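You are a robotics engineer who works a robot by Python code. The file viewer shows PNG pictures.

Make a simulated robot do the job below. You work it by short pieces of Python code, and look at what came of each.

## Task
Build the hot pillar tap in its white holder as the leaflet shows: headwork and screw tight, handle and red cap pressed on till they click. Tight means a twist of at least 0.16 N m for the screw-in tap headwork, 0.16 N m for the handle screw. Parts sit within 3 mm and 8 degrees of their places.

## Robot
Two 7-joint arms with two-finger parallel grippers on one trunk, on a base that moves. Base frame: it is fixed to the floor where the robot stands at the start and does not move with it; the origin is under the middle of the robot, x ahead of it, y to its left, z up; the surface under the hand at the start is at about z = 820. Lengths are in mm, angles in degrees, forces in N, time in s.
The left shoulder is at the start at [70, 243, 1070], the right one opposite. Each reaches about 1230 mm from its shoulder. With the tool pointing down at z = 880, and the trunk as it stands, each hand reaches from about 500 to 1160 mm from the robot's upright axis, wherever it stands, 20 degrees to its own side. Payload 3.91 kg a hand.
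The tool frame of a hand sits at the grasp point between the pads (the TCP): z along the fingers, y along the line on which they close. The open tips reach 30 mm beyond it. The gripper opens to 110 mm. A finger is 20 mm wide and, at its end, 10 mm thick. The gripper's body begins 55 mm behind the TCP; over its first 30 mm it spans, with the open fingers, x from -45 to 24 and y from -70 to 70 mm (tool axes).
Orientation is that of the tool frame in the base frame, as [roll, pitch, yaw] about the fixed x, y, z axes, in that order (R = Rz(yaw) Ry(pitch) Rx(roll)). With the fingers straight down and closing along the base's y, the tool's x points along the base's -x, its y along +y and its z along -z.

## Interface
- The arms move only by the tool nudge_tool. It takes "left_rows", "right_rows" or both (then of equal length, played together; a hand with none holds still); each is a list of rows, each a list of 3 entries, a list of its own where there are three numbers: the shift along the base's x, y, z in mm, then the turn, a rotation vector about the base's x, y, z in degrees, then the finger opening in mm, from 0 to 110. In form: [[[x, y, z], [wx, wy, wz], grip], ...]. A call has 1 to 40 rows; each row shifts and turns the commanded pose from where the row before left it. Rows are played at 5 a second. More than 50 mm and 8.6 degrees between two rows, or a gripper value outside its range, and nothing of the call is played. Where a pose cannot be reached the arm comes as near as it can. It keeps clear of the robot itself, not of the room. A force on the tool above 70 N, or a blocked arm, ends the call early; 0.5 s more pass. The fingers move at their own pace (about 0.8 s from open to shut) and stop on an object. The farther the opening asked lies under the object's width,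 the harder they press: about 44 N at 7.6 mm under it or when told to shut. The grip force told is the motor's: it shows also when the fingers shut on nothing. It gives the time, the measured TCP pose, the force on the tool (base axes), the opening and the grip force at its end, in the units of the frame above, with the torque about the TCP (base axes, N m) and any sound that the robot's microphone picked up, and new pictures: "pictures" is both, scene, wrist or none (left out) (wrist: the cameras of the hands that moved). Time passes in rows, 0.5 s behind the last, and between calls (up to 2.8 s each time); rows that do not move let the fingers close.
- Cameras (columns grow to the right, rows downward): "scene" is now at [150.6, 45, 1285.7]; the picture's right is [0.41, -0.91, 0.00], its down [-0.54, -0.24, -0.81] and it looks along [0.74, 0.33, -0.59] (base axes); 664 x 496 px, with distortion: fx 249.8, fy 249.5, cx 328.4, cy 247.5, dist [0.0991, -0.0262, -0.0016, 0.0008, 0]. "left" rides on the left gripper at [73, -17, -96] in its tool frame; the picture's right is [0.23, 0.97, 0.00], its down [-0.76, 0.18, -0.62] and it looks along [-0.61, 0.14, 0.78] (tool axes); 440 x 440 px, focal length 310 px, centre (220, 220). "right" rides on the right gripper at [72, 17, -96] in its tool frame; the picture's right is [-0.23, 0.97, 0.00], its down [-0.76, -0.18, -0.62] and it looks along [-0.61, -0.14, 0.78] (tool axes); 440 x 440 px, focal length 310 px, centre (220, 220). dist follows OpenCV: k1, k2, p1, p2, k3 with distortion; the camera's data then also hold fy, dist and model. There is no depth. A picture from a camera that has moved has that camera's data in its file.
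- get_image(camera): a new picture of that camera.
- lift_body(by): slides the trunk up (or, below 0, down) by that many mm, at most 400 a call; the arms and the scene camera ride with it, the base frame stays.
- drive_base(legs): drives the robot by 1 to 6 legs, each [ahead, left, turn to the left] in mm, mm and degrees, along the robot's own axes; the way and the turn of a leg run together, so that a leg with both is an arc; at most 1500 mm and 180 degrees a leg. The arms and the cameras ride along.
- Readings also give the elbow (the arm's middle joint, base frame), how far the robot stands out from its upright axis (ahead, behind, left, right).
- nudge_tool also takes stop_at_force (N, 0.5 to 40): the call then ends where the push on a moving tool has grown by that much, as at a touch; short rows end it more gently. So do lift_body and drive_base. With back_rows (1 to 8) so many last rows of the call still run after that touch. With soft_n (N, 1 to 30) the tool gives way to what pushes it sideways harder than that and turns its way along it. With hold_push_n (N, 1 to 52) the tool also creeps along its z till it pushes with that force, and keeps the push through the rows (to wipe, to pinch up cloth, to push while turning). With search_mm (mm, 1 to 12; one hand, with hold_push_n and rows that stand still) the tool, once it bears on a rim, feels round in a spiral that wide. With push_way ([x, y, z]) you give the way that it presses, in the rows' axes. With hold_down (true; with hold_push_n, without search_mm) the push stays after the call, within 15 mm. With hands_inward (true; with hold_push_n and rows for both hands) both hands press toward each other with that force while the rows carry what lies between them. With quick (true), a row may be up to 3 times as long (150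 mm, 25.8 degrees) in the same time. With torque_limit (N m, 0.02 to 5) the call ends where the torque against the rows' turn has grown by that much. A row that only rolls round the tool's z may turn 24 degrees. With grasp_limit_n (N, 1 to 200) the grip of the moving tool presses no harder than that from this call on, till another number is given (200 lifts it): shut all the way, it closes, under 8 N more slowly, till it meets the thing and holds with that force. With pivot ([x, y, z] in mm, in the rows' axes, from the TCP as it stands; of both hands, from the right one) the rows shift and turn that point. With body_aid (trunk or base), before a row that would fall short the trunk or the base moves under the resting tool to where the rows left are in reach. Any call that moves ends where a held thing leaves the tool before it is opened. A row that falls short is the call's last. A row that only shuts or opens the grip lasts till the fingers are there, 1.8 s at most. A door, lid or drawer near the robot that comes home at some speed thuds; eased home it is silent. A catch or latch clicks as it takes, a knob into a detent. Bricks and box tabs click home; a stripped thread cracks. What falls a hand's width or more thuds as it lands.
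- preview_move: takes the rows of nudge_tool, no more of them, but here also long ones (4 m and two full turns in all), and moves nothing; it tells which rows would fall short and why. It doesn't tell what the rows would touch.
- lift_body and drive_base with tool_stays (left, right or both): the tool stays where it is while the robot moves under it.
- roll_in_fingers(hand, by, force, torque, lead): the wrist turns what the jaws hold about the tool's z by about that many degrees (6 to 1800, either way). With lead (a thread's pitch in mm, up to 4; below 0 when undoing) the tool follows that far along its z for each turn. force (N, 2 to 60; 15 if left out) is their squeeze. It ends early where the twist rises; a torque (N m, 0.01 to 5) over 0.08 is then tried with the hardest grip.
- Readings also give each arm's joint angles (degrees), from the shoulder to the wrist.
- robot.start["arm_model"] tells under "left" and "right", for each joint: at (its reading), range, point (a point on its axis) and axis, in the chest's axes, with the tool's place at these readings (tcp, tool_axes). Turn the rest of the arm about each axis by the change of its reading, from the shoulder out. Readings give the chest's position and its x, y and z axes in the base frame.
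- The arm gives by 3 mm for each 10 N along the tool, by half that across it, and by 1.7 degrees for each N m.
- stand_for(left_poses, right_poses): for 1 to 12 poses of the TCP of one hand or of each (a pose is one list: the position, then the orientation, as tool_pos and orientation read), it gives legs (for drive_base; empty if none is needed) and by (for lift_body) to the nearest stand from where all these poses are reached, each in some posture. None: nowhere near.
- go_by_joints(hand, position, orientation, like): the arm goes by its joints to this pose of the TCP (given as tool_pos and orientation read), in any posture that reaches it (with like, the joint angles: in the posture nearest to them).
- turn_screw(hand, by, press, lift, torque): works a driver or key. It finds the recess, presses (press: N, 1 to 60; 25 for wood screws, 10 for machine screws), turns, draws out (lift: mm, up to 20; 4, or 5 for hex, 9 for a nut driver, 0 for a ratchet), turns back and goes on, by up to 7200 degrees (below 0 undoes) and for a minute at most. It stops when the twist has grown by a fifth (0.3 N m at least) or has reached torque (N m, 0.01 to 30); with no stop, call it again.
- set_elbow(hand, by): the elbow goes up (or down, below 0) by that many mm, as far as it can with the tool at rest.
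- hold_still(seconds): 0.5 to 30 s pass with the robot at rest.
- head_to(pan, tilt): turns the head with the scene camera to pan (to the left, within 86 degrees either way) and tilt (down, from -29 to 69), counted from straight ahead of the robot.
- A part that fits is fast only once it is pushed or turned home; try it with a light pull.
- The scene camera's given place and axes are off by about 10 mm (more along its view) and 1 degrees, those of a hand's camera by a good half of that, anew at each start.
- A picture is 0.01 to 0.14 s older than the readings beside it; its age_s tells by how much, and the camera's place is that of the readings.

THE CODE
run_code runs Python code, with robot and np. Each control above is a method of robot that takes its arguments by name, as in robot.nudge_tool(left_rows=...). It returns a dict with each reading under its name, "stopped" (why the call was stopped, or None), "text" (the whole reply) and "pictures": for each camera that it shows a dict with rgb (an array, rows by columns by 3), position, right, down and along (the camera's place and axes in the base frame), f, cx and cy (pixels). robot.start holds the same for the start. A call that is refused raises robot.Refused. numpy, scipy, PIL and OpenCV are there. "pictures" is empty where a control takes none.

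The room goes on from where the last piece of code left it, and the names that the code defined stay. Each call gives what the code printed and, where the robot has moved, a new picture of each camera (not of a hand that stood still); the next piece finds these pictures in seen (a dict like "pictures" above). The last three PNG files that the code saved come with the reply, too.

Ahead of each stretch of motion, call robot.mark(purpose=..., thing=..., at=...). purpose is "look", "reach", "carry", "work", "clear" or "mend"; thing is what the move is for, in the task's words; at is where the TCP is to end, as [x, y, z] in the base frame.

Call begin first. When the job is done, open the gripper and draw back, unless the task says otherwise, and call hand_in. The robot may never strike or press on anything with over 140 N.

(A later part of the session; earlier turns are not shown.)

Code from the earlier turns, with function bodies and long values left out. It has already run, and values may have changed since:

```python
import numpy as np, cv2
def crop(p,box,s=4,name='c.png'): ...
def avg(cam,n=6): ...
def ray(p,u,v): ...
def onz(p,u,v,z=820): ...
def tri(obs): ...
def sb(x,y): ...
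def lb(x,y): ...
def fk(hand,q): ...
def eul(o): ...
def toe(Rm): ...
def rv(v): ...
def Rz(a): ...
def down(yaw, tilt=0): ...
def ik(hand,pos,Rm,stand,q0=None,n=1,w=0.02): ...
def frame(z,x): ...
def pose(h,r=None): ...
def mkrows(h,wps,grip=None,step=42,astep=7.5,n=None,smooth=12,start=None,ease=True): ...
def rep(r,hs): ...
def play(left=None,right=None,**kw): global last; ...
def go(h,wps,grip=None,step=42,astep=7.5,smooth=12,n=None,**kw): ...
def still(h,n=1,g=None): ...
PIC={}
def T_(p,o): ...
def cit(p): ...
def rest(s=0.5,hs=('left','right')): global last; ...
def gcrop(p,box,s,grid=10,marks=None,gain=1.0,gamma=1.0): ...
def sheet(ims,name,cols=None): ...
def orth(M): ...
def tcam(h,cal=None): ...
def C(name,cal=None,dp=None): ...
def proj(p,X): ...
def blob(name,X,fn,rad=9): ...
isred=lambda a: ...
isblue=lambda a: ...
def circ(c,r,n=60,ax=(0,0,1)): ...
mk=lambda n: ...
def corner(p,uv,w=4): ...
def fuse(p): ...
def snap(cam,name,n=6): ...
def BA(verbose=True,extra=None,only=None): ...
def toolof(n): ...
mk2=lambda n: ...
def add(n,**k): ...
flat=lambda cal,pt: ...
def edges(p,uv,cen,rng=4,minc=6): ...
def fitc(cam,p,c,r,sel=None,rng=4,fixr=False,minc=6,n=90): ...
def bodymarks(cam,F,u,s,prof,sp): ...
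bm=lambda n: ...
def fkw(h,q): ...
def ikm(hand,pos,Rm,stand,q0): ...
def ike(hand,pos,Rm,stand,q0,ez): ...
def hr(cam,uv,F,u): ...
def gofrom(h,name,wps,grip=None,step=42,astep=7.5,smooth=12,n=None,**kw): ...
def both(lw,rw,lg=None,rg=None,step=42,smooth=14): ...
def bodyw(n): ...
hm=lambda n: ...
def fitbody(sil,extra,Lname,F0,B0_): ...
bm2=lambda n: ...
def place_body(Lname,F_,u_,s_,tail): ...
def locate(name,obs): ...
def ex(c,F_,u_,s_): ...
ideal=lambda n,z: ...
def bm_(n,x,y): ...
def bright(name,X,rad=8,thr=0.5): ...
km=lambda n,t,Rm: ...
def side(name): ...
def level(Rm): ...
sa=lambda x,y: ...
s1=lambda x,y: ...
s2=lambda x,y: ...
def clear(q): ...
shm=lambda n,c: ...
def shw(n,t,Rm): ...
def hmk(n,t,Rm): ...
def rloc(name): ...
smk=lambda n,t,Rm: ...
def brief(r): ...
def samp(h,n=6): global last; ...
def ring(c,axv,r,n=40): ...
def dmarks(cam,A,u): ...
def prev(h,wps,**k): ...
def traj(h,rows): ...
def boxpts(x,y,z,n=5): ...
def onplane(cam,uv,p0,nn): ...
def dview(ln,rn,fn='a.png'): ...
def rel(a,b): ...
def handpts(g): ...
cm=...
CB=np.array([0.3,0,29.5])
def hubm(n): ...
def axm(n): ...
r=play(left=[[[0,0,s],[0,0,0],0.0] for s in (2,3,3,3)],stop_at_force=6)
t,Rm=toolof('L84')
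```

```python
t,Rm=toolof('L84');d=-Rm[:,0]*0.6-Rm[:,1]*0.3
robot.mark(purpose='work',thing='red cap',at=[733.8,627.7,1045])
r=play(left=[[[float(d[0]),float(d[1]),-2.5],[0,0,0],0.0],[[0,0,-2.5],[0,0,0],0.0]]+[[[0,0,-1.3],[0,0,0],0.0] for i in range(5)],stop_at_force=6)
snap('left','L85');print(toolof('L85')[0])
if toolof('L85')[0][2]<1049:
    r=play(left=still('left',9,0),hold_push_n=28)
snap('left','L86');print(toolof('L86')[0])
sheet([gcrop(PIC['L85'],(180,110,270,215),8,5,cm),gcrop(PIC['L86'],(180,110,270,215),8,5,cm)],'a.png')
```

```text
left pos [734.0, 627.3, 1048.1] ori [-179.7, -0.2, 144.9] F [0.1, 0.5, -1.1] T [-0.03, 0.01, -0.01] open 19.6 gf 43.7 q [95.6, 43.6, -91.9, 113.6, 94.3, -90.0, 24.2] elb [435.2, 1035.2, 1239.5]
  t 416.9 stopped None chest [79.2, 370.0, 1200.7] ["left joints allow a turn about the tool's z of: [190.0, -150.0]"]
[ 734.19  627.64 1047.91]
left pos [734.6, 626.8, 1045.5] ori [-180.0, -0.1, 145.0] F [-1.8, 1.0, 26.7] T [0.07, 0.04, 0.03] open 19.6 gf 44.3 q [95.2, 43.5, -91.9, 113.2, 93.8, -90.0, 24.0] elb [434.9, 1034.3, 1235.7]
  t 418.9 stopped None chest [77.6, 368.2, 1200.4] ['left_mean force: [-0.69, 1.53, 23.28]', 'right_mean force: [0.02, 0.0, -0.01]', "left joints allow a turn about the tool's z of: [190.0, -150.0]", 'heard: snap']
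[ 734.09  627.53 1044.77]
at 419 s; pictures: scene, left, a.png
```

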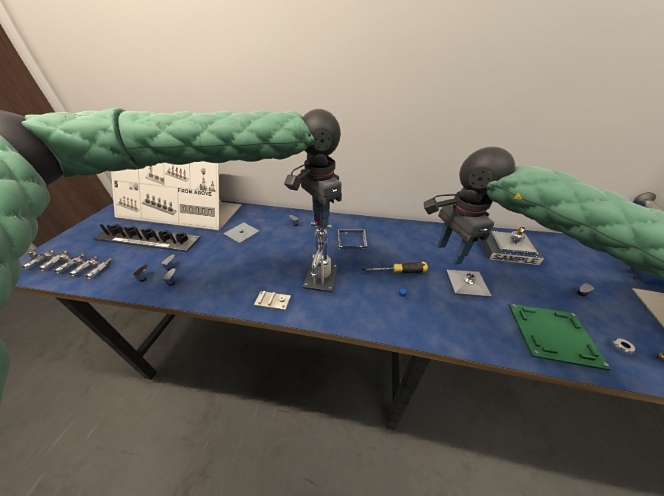

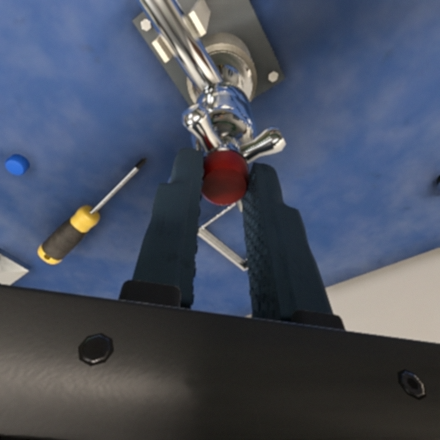

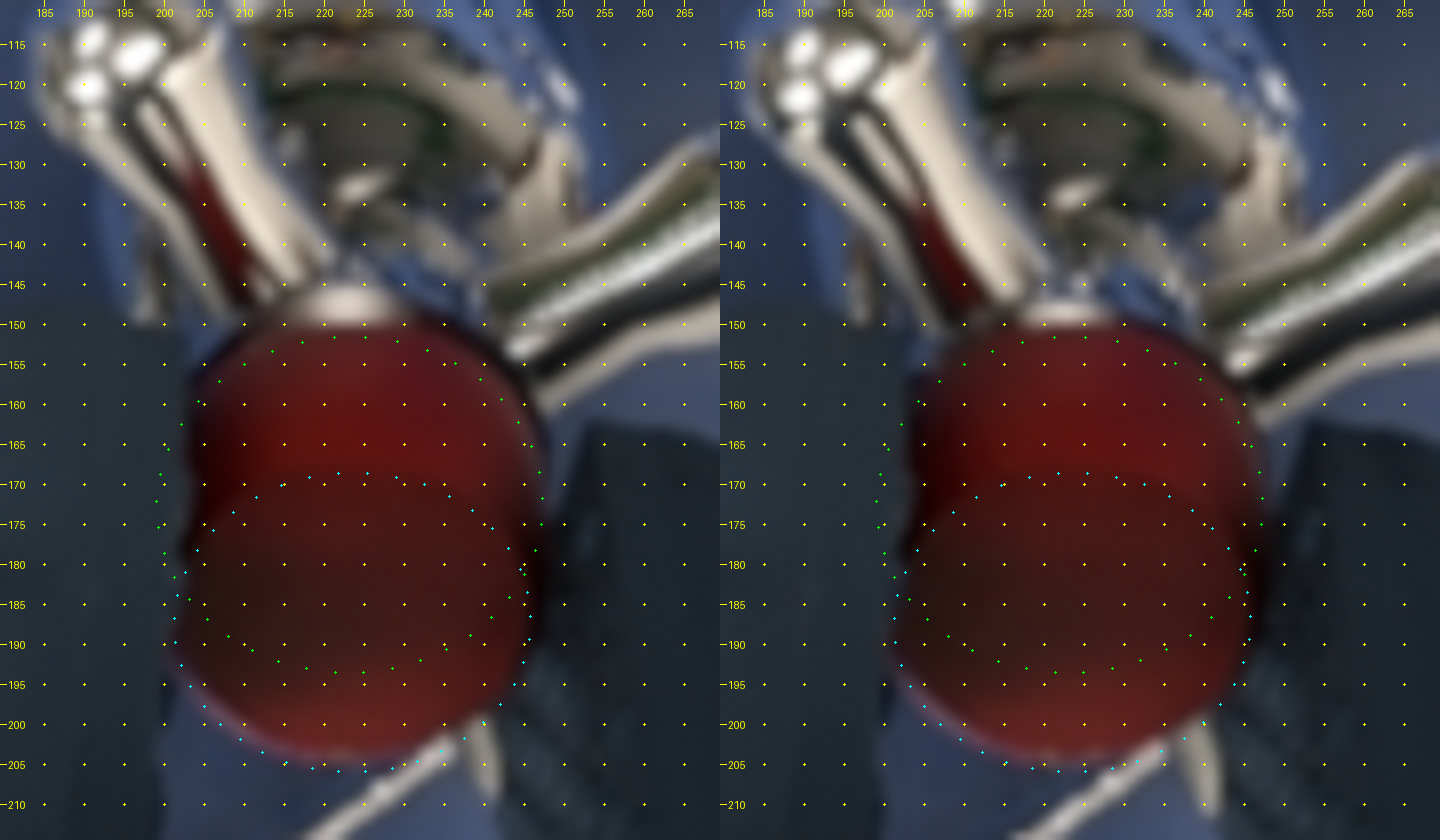

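```python
r=play(left=[[[0,0,s],[0,0,0],0.0] for s in (2,2,1.6,1.2,0.8,0.4)]+still('left',3,0))
snap('left','L87');print(toolof('L87')[0])
log=[]
for k in range(9):
    fz=r['left_mean force'][2];log.append(fz)
    if fz<-1.2 or 'heard' in r['text']: break
    dz=min(1.5,max(0.35,(fz-1)*0.2))
    r=play(left=[[[0,0,dz],[0,0,0],0.0]]+still('left',3,0))
snap('left','L88');t,Rm=toolof('L88');print(t,log)
sheet([gcrop(PIC['L87'],(180,110,270,215),8,5,cm),gcrop(PIC['L88'],(180,110,270,215),8,5,cm)],'a.png')
```

```text
left pos [734.3, 626.3, 1045.6] ori [179.9, -0.1, 144.9] F [-0.7, 2.1, 8.8] T [0.04, -0.02, 0.02] open 19.6 gf 44.1 q [95.2, 43.5, -91.7, 113.5, 93.8, -90.2, 24.3] elb [434.9, 1034.3, 1235.7]
  t 420.8 stopped None chest [79.4, 368.6, 1200.6] ['left_mean force: [-0.45, 1.33, 8.58]', 'right_mean force: [0.09, 0.04, -0.37]', "left joints allow a turn about the tool's z of: [190.0, -150.0]"]
[ 733.83  627.06 1044.9 ]
left pos [734.3, 627.5, 1045.2] ori [-180.0, -0.2, 145.0] F [1.5, 1.4, 6.0] T [0.07, -0.07, 0.04] open 19.6 gf 44.2 q [95.2, 43.6, -91.6, 113.7, 93.7, -90.1, 24.3] elb [434.8, 1035.7, 1235.5]
  t 421.7 stopped None chest [79.8, 368.6, 1200.5] ['left_mean force: [1.04, 0.82, 5.99]', 'right_mean force: [0.15, -0.1, 0.17]', "left joints allow a turn about the tool's z of: [190.0, -150.0]"]
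left pos [734.8, 627.5, 1045.2] ori [-179.9, -0.2, 144.9] F [-0.1, 0.8, 3.5] T [0.07, -0.01, 0.0] open 19.6 gf 44.0 q [95.2, 43.5, -91.6, 113.5, 93.8, -90.2, 24.3] elb [434.8, 1035.7, 1235.5]
  t 422.6 stopped None chest [79.8, 368.7, 1200.5] ['left_mean force: [-0.22, 0.82, 3.7]', 'right_mean force: [0.03, 0.34, -0.05]', "left joints allow a turn about the tool's z of: [190.0, -150.0]"]
left pos [734.3, 627.0, 1045.3] ori [180.0, -0.1, 144.9] F [0.2, 0.9, 1.0] T [0.13, -0.12, -0.01] open 19.6 gf 44.4 q [95.2, 43.5, -91.6, 113.7, 93.8, -90.2, 24.4] elb [440.0, 1036.0, 1236.4]
  t 423.5 stopped None chest [79.6, 369.3, 1200.3] ['left_mean force: [1.0, 0.85, 2.16]', 'right_mean force: [-0.05, 0.21, 0.05]', "left joints allow a turn about the tool's z of: [190.0, -150.0]"]
left pos [734.5, 627.6, 1045.3] ori [-179.9, -0.1, 144.9] F [0.3, 0.0, 1.3] T [0.08, -0.09, 0.03] open 19.6 gf 44.2 q [95.1, 43.6, -91.6, 113.7, 93.8, -90.1, 24.3] elb [435.1, 1037.8, 1237.9]
  t 424.4 stopped None chest [79.7, 369.2, 1200.3] ['left_mean force: [0.62, 0.71, 1.3]', 'right_mean force: [-0.4, 0.17, 0.0]', "left joints allow a turn about the tool's z of: [190.0, -150.0]"]
left pos [733.5, 628.9, 1045.1] ori [-180.0, -0.1, 145.0] F [0.9, 0.7, -1.8] T [0.09, -0.14, 0.03] open 19.6 gf 44.6 q [95.2, 43.7, -91.6, 113.8, 93.8, -90.2, 24.4] elb [437.3, 1037.4, 1237.9]
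  t 425.3 stopped None chest [80.0, 369.2, 1200.3] ['left_mean force: [0.78, 0.1, -1.23]', 'right_mean force: [0.08, 0.09, 0.1]', "left joints allow a turn about the tool's z of: [190.0, -150.0]"]
[ 733.58  629.   1045.5 ] [8.58, 5.99, 3.7, 2.16, 1.3, -1.23]
at 425 s; pictures: scene, a.png
```

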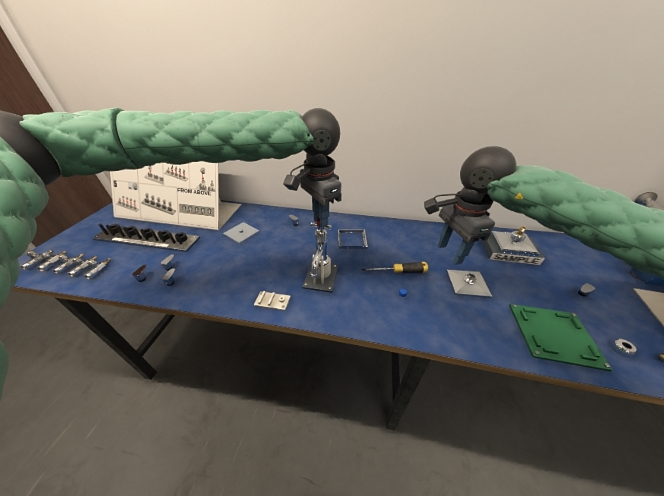

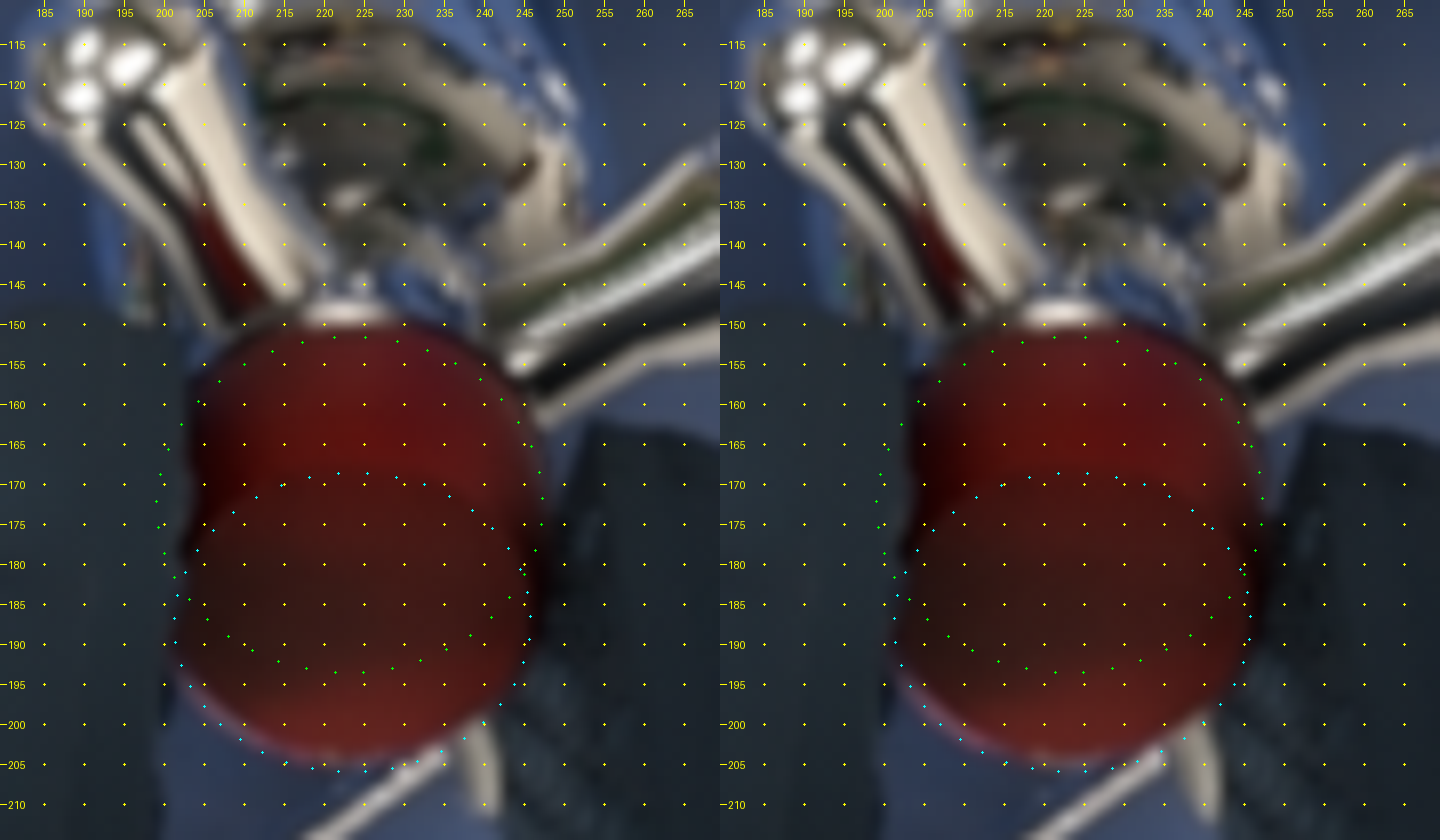

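```python
robot.mark(purpose='clear',thing='red cap',at=[650,760,1130])
r=play(left=[[[0,0,-1.2],[0,0,0],0.0],[[0,0,0],[0,0,0],60.0]])
r=play(left=[[[0,0,s],[0,0,0],70.0] for s in (10,20,15)])
snap('left','L89');snap('scene','S22');t,Rm=toolof('L89');print(t)
sheet([gcrop(PIC['L89'],(120,0,320,200),5,20),gcrop(PIC['S22'],(290,205,350,300),10.5,10)],'a.png')
```

```text
left pos [733.4, 626.7, 1042.8] ori [-179.9, -0.2, 145.0] F [0.5, -0.2, -0.1] T [0.0, 0.02, 0.01] open 59.8 gf 0.0 q [95.1, 43.6, -91.6, 113.7, 93.7, -90.1, 24.4] elb [438.5, 1034.9, 1236.9]
  t 426.2 stopped None chest [79.8, 369.2, 1200.3] ["left joints allow a turn about the tool's z of: [190.0, -150.0]"]
left pos [734.2, 626.6, 1088.7] ori [-179.8, 0.0, 144.9] F [-0.7, 0.1, -0.9] T [0.01, 0.0, -0.02] open 69.9 gf 0.1 q [97.7, 43.4, -89.9, 113.1, 96.9, -92.6, 24.2] elb [433.6, 1032.6, 1256.9]
  t 427.3 stopped None chest [79.7, 369.0, 1200.6] ["left joints allow a turn about the tool's z of: [190.0, -150.0]"]
[ 734.08  626.74 1088.65]
at 427 s; pictures: scene, left, a.png
```

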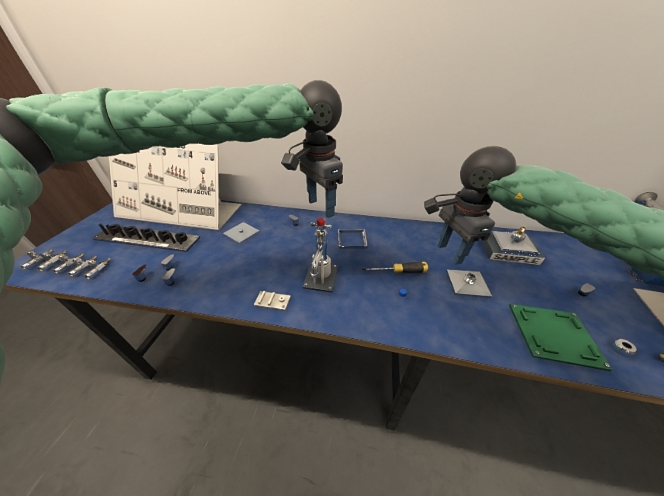

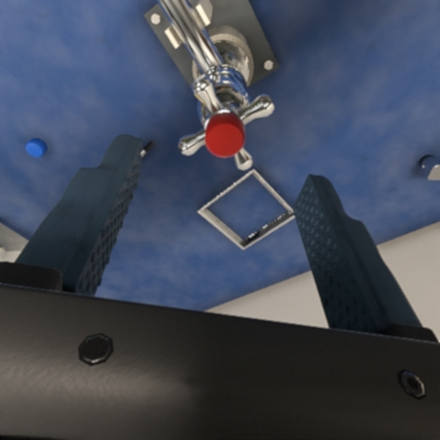

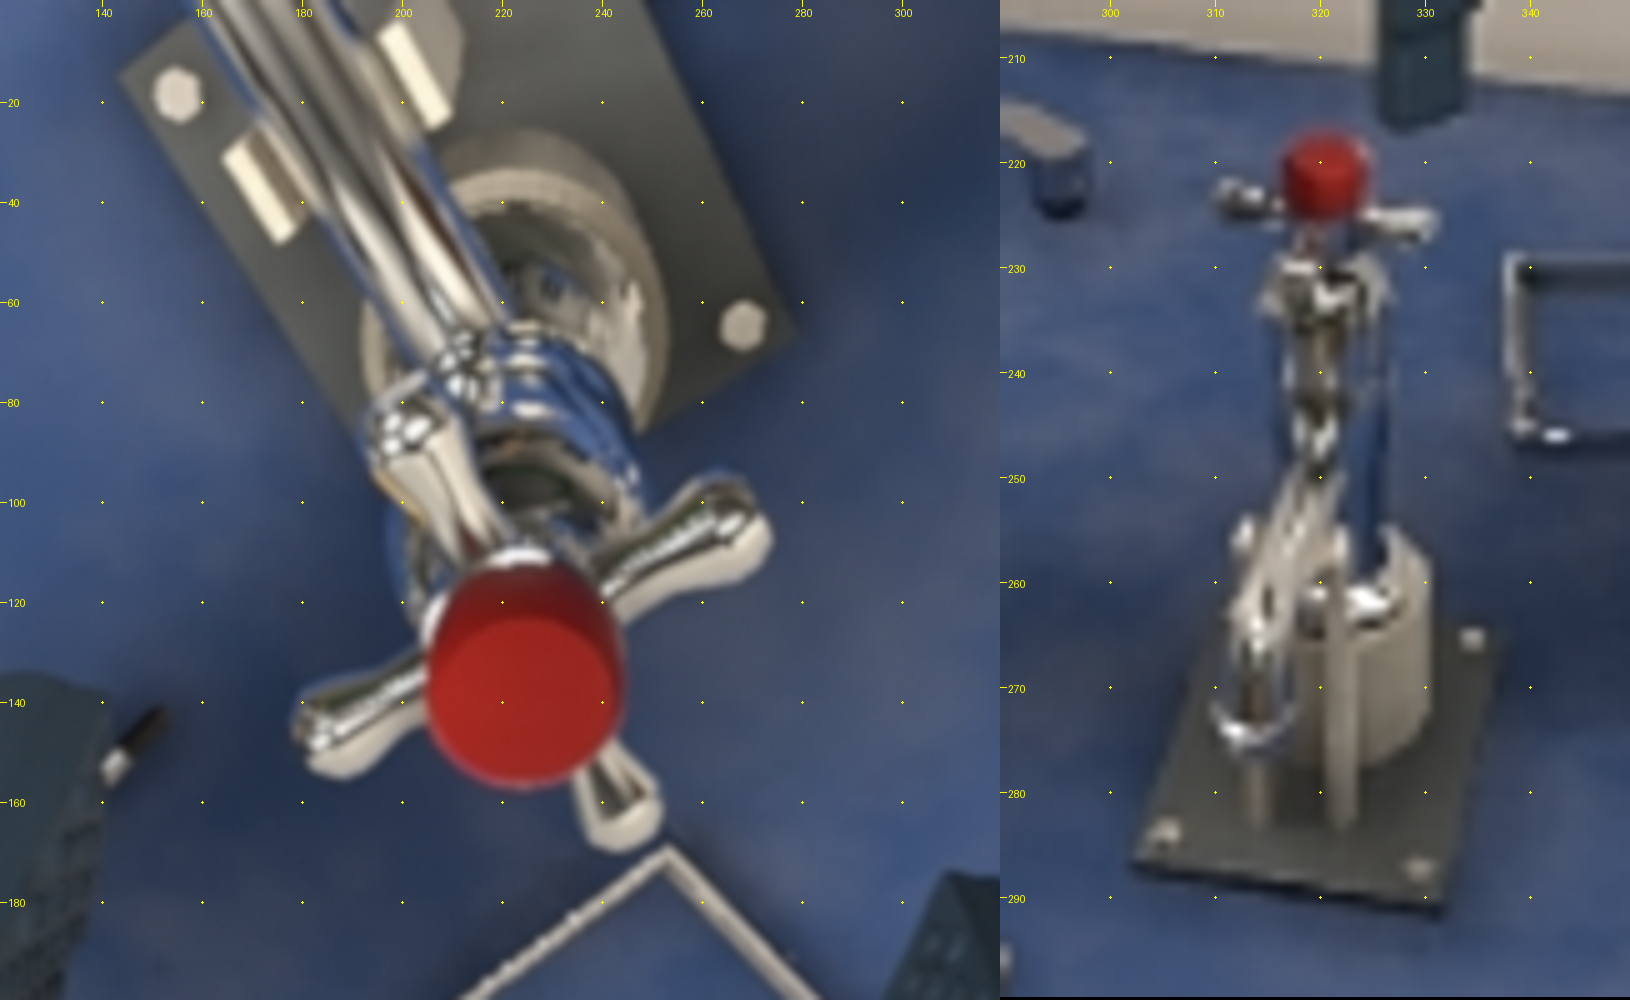

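```python
cam=C('L89')
def yaw(a,b,z):
    A,B=onz(cam,*a,z),onz(cam,*b,z);return round(float(np.degrees(np.arctan2(*(B-A)[1::-1]))),1),((A+B)/2).round(1)
print('arms',yaw((202.5,86),(243,160.5),1008),yaw((187.5,145.5),(263.5,105.5),1008))
print('spout',yaw((170.5,0),(208,60),934))
print('plate edge',yaw((143,15),(189,82),826),yaw((248,0),(279,66),826))
ct=fitc(cam,PIC['L89'],onz(cam,224.5,139.5,1025.5),9.1,rng=2,minc=3);print('cap top',ct[:3])
print('driver tip now',onz(C('L78'),149.5,145.5,829),'before',onz(C('L62'),161,114.5,829))
sheet([gcrop(PIC['S13'],(60,190,664,380),2.6,0),gcrop(PIC['S22'],(60,190,664,380),2.6,0),gcrop(PIC['S4'],(60,190,664,380),2.6,0)],'a.png',1)
```

```text
arms (6.2, array([ 733.7,  628.2, 1008. ])) (96.8, array([ 733.7,  627.9, 1008. ]))
spout (11.7, array([692. , 620.8, 934. ]))
plate edge (11.6, array([709. , 578.6, 826. ])) (10.4, array([732.4, 673.6, 826. ]))
cap top (array([ 734.34,  627.67, 1025.5 ]), 9.54, 0.05)
driver tip now [790.55 517.55 829.  ] before [788.29 517.63 829.  ]
at 427 s; pictures: a.png
```

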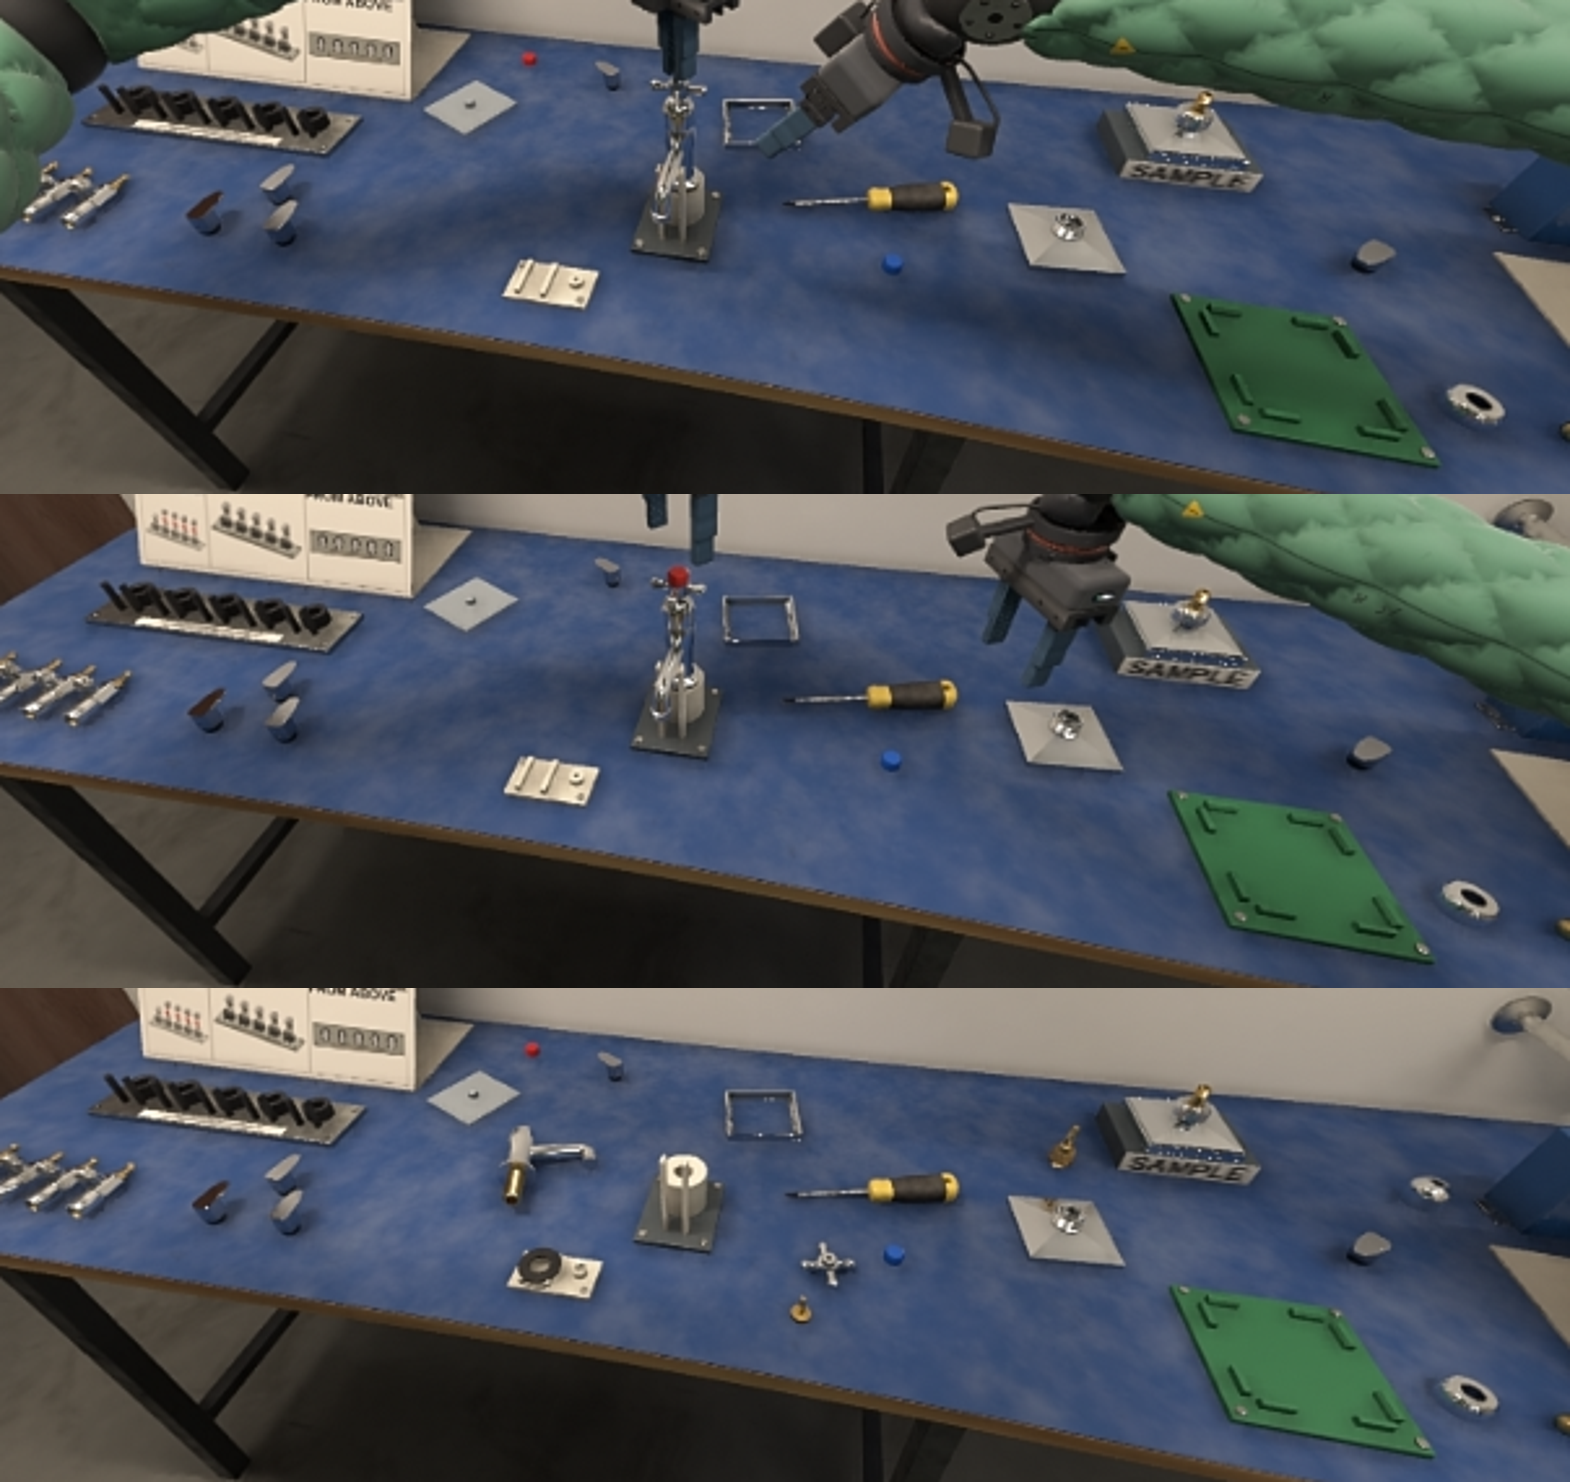

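```python
robot.mark(purpose='clear',thing='pillar tap',at=[640,780,1125])
r=go('left',[([722,648,1118],down(-32)),([640,780,1125],down(-20))],70,step=35)
snap('scene','S23');print(r['text'].split('\n')[-1])
sheet([gcrop(PIC['S23'],(280,200,440,305),7,0)],'a.png')
```

```text
left pos [639.3, 781.3, 1123.8] ori [-180.0, 0.1, 159.9] F [0.6, 0.0, 0.1] T [-0.02, -0.01, 0.03] open 69.9 gf 0.0 q [101.0, 62.9, -88.6, 121.9, 99.6, -96.5, 28.9] elb [274.5, 1126.7, 1255.2]
  t 429.8 stopped None chest [78.5, 370.2, 1199.4] ["left joints allow a turn about the tool's z of: [200.0, -140.0]"]
head pan, tilt: [9.9, 40.0]
at 430 s; pictures: scene, left, a.png
```

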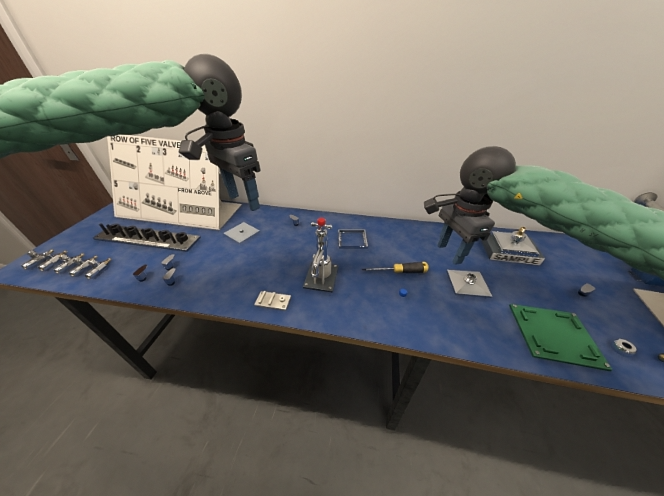

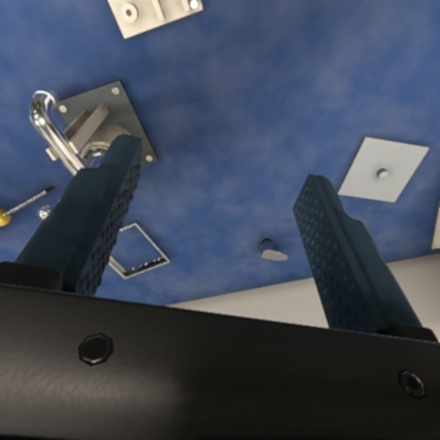

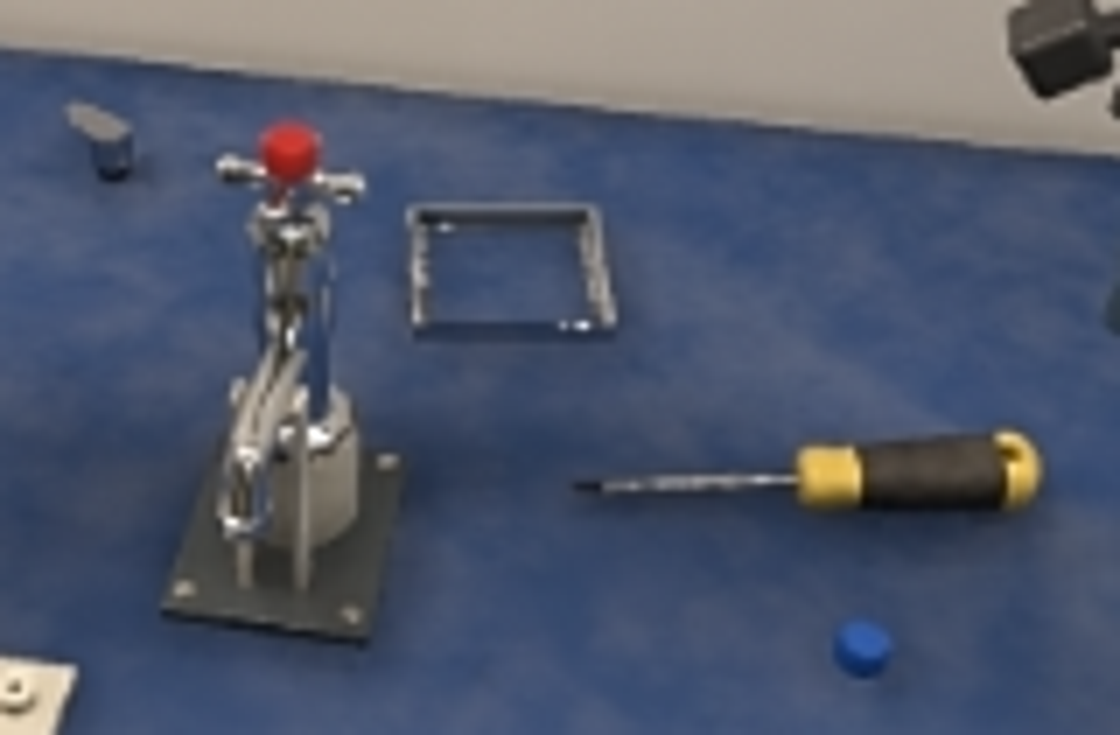

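Request:
hand_in()

```text
Handed in.
```

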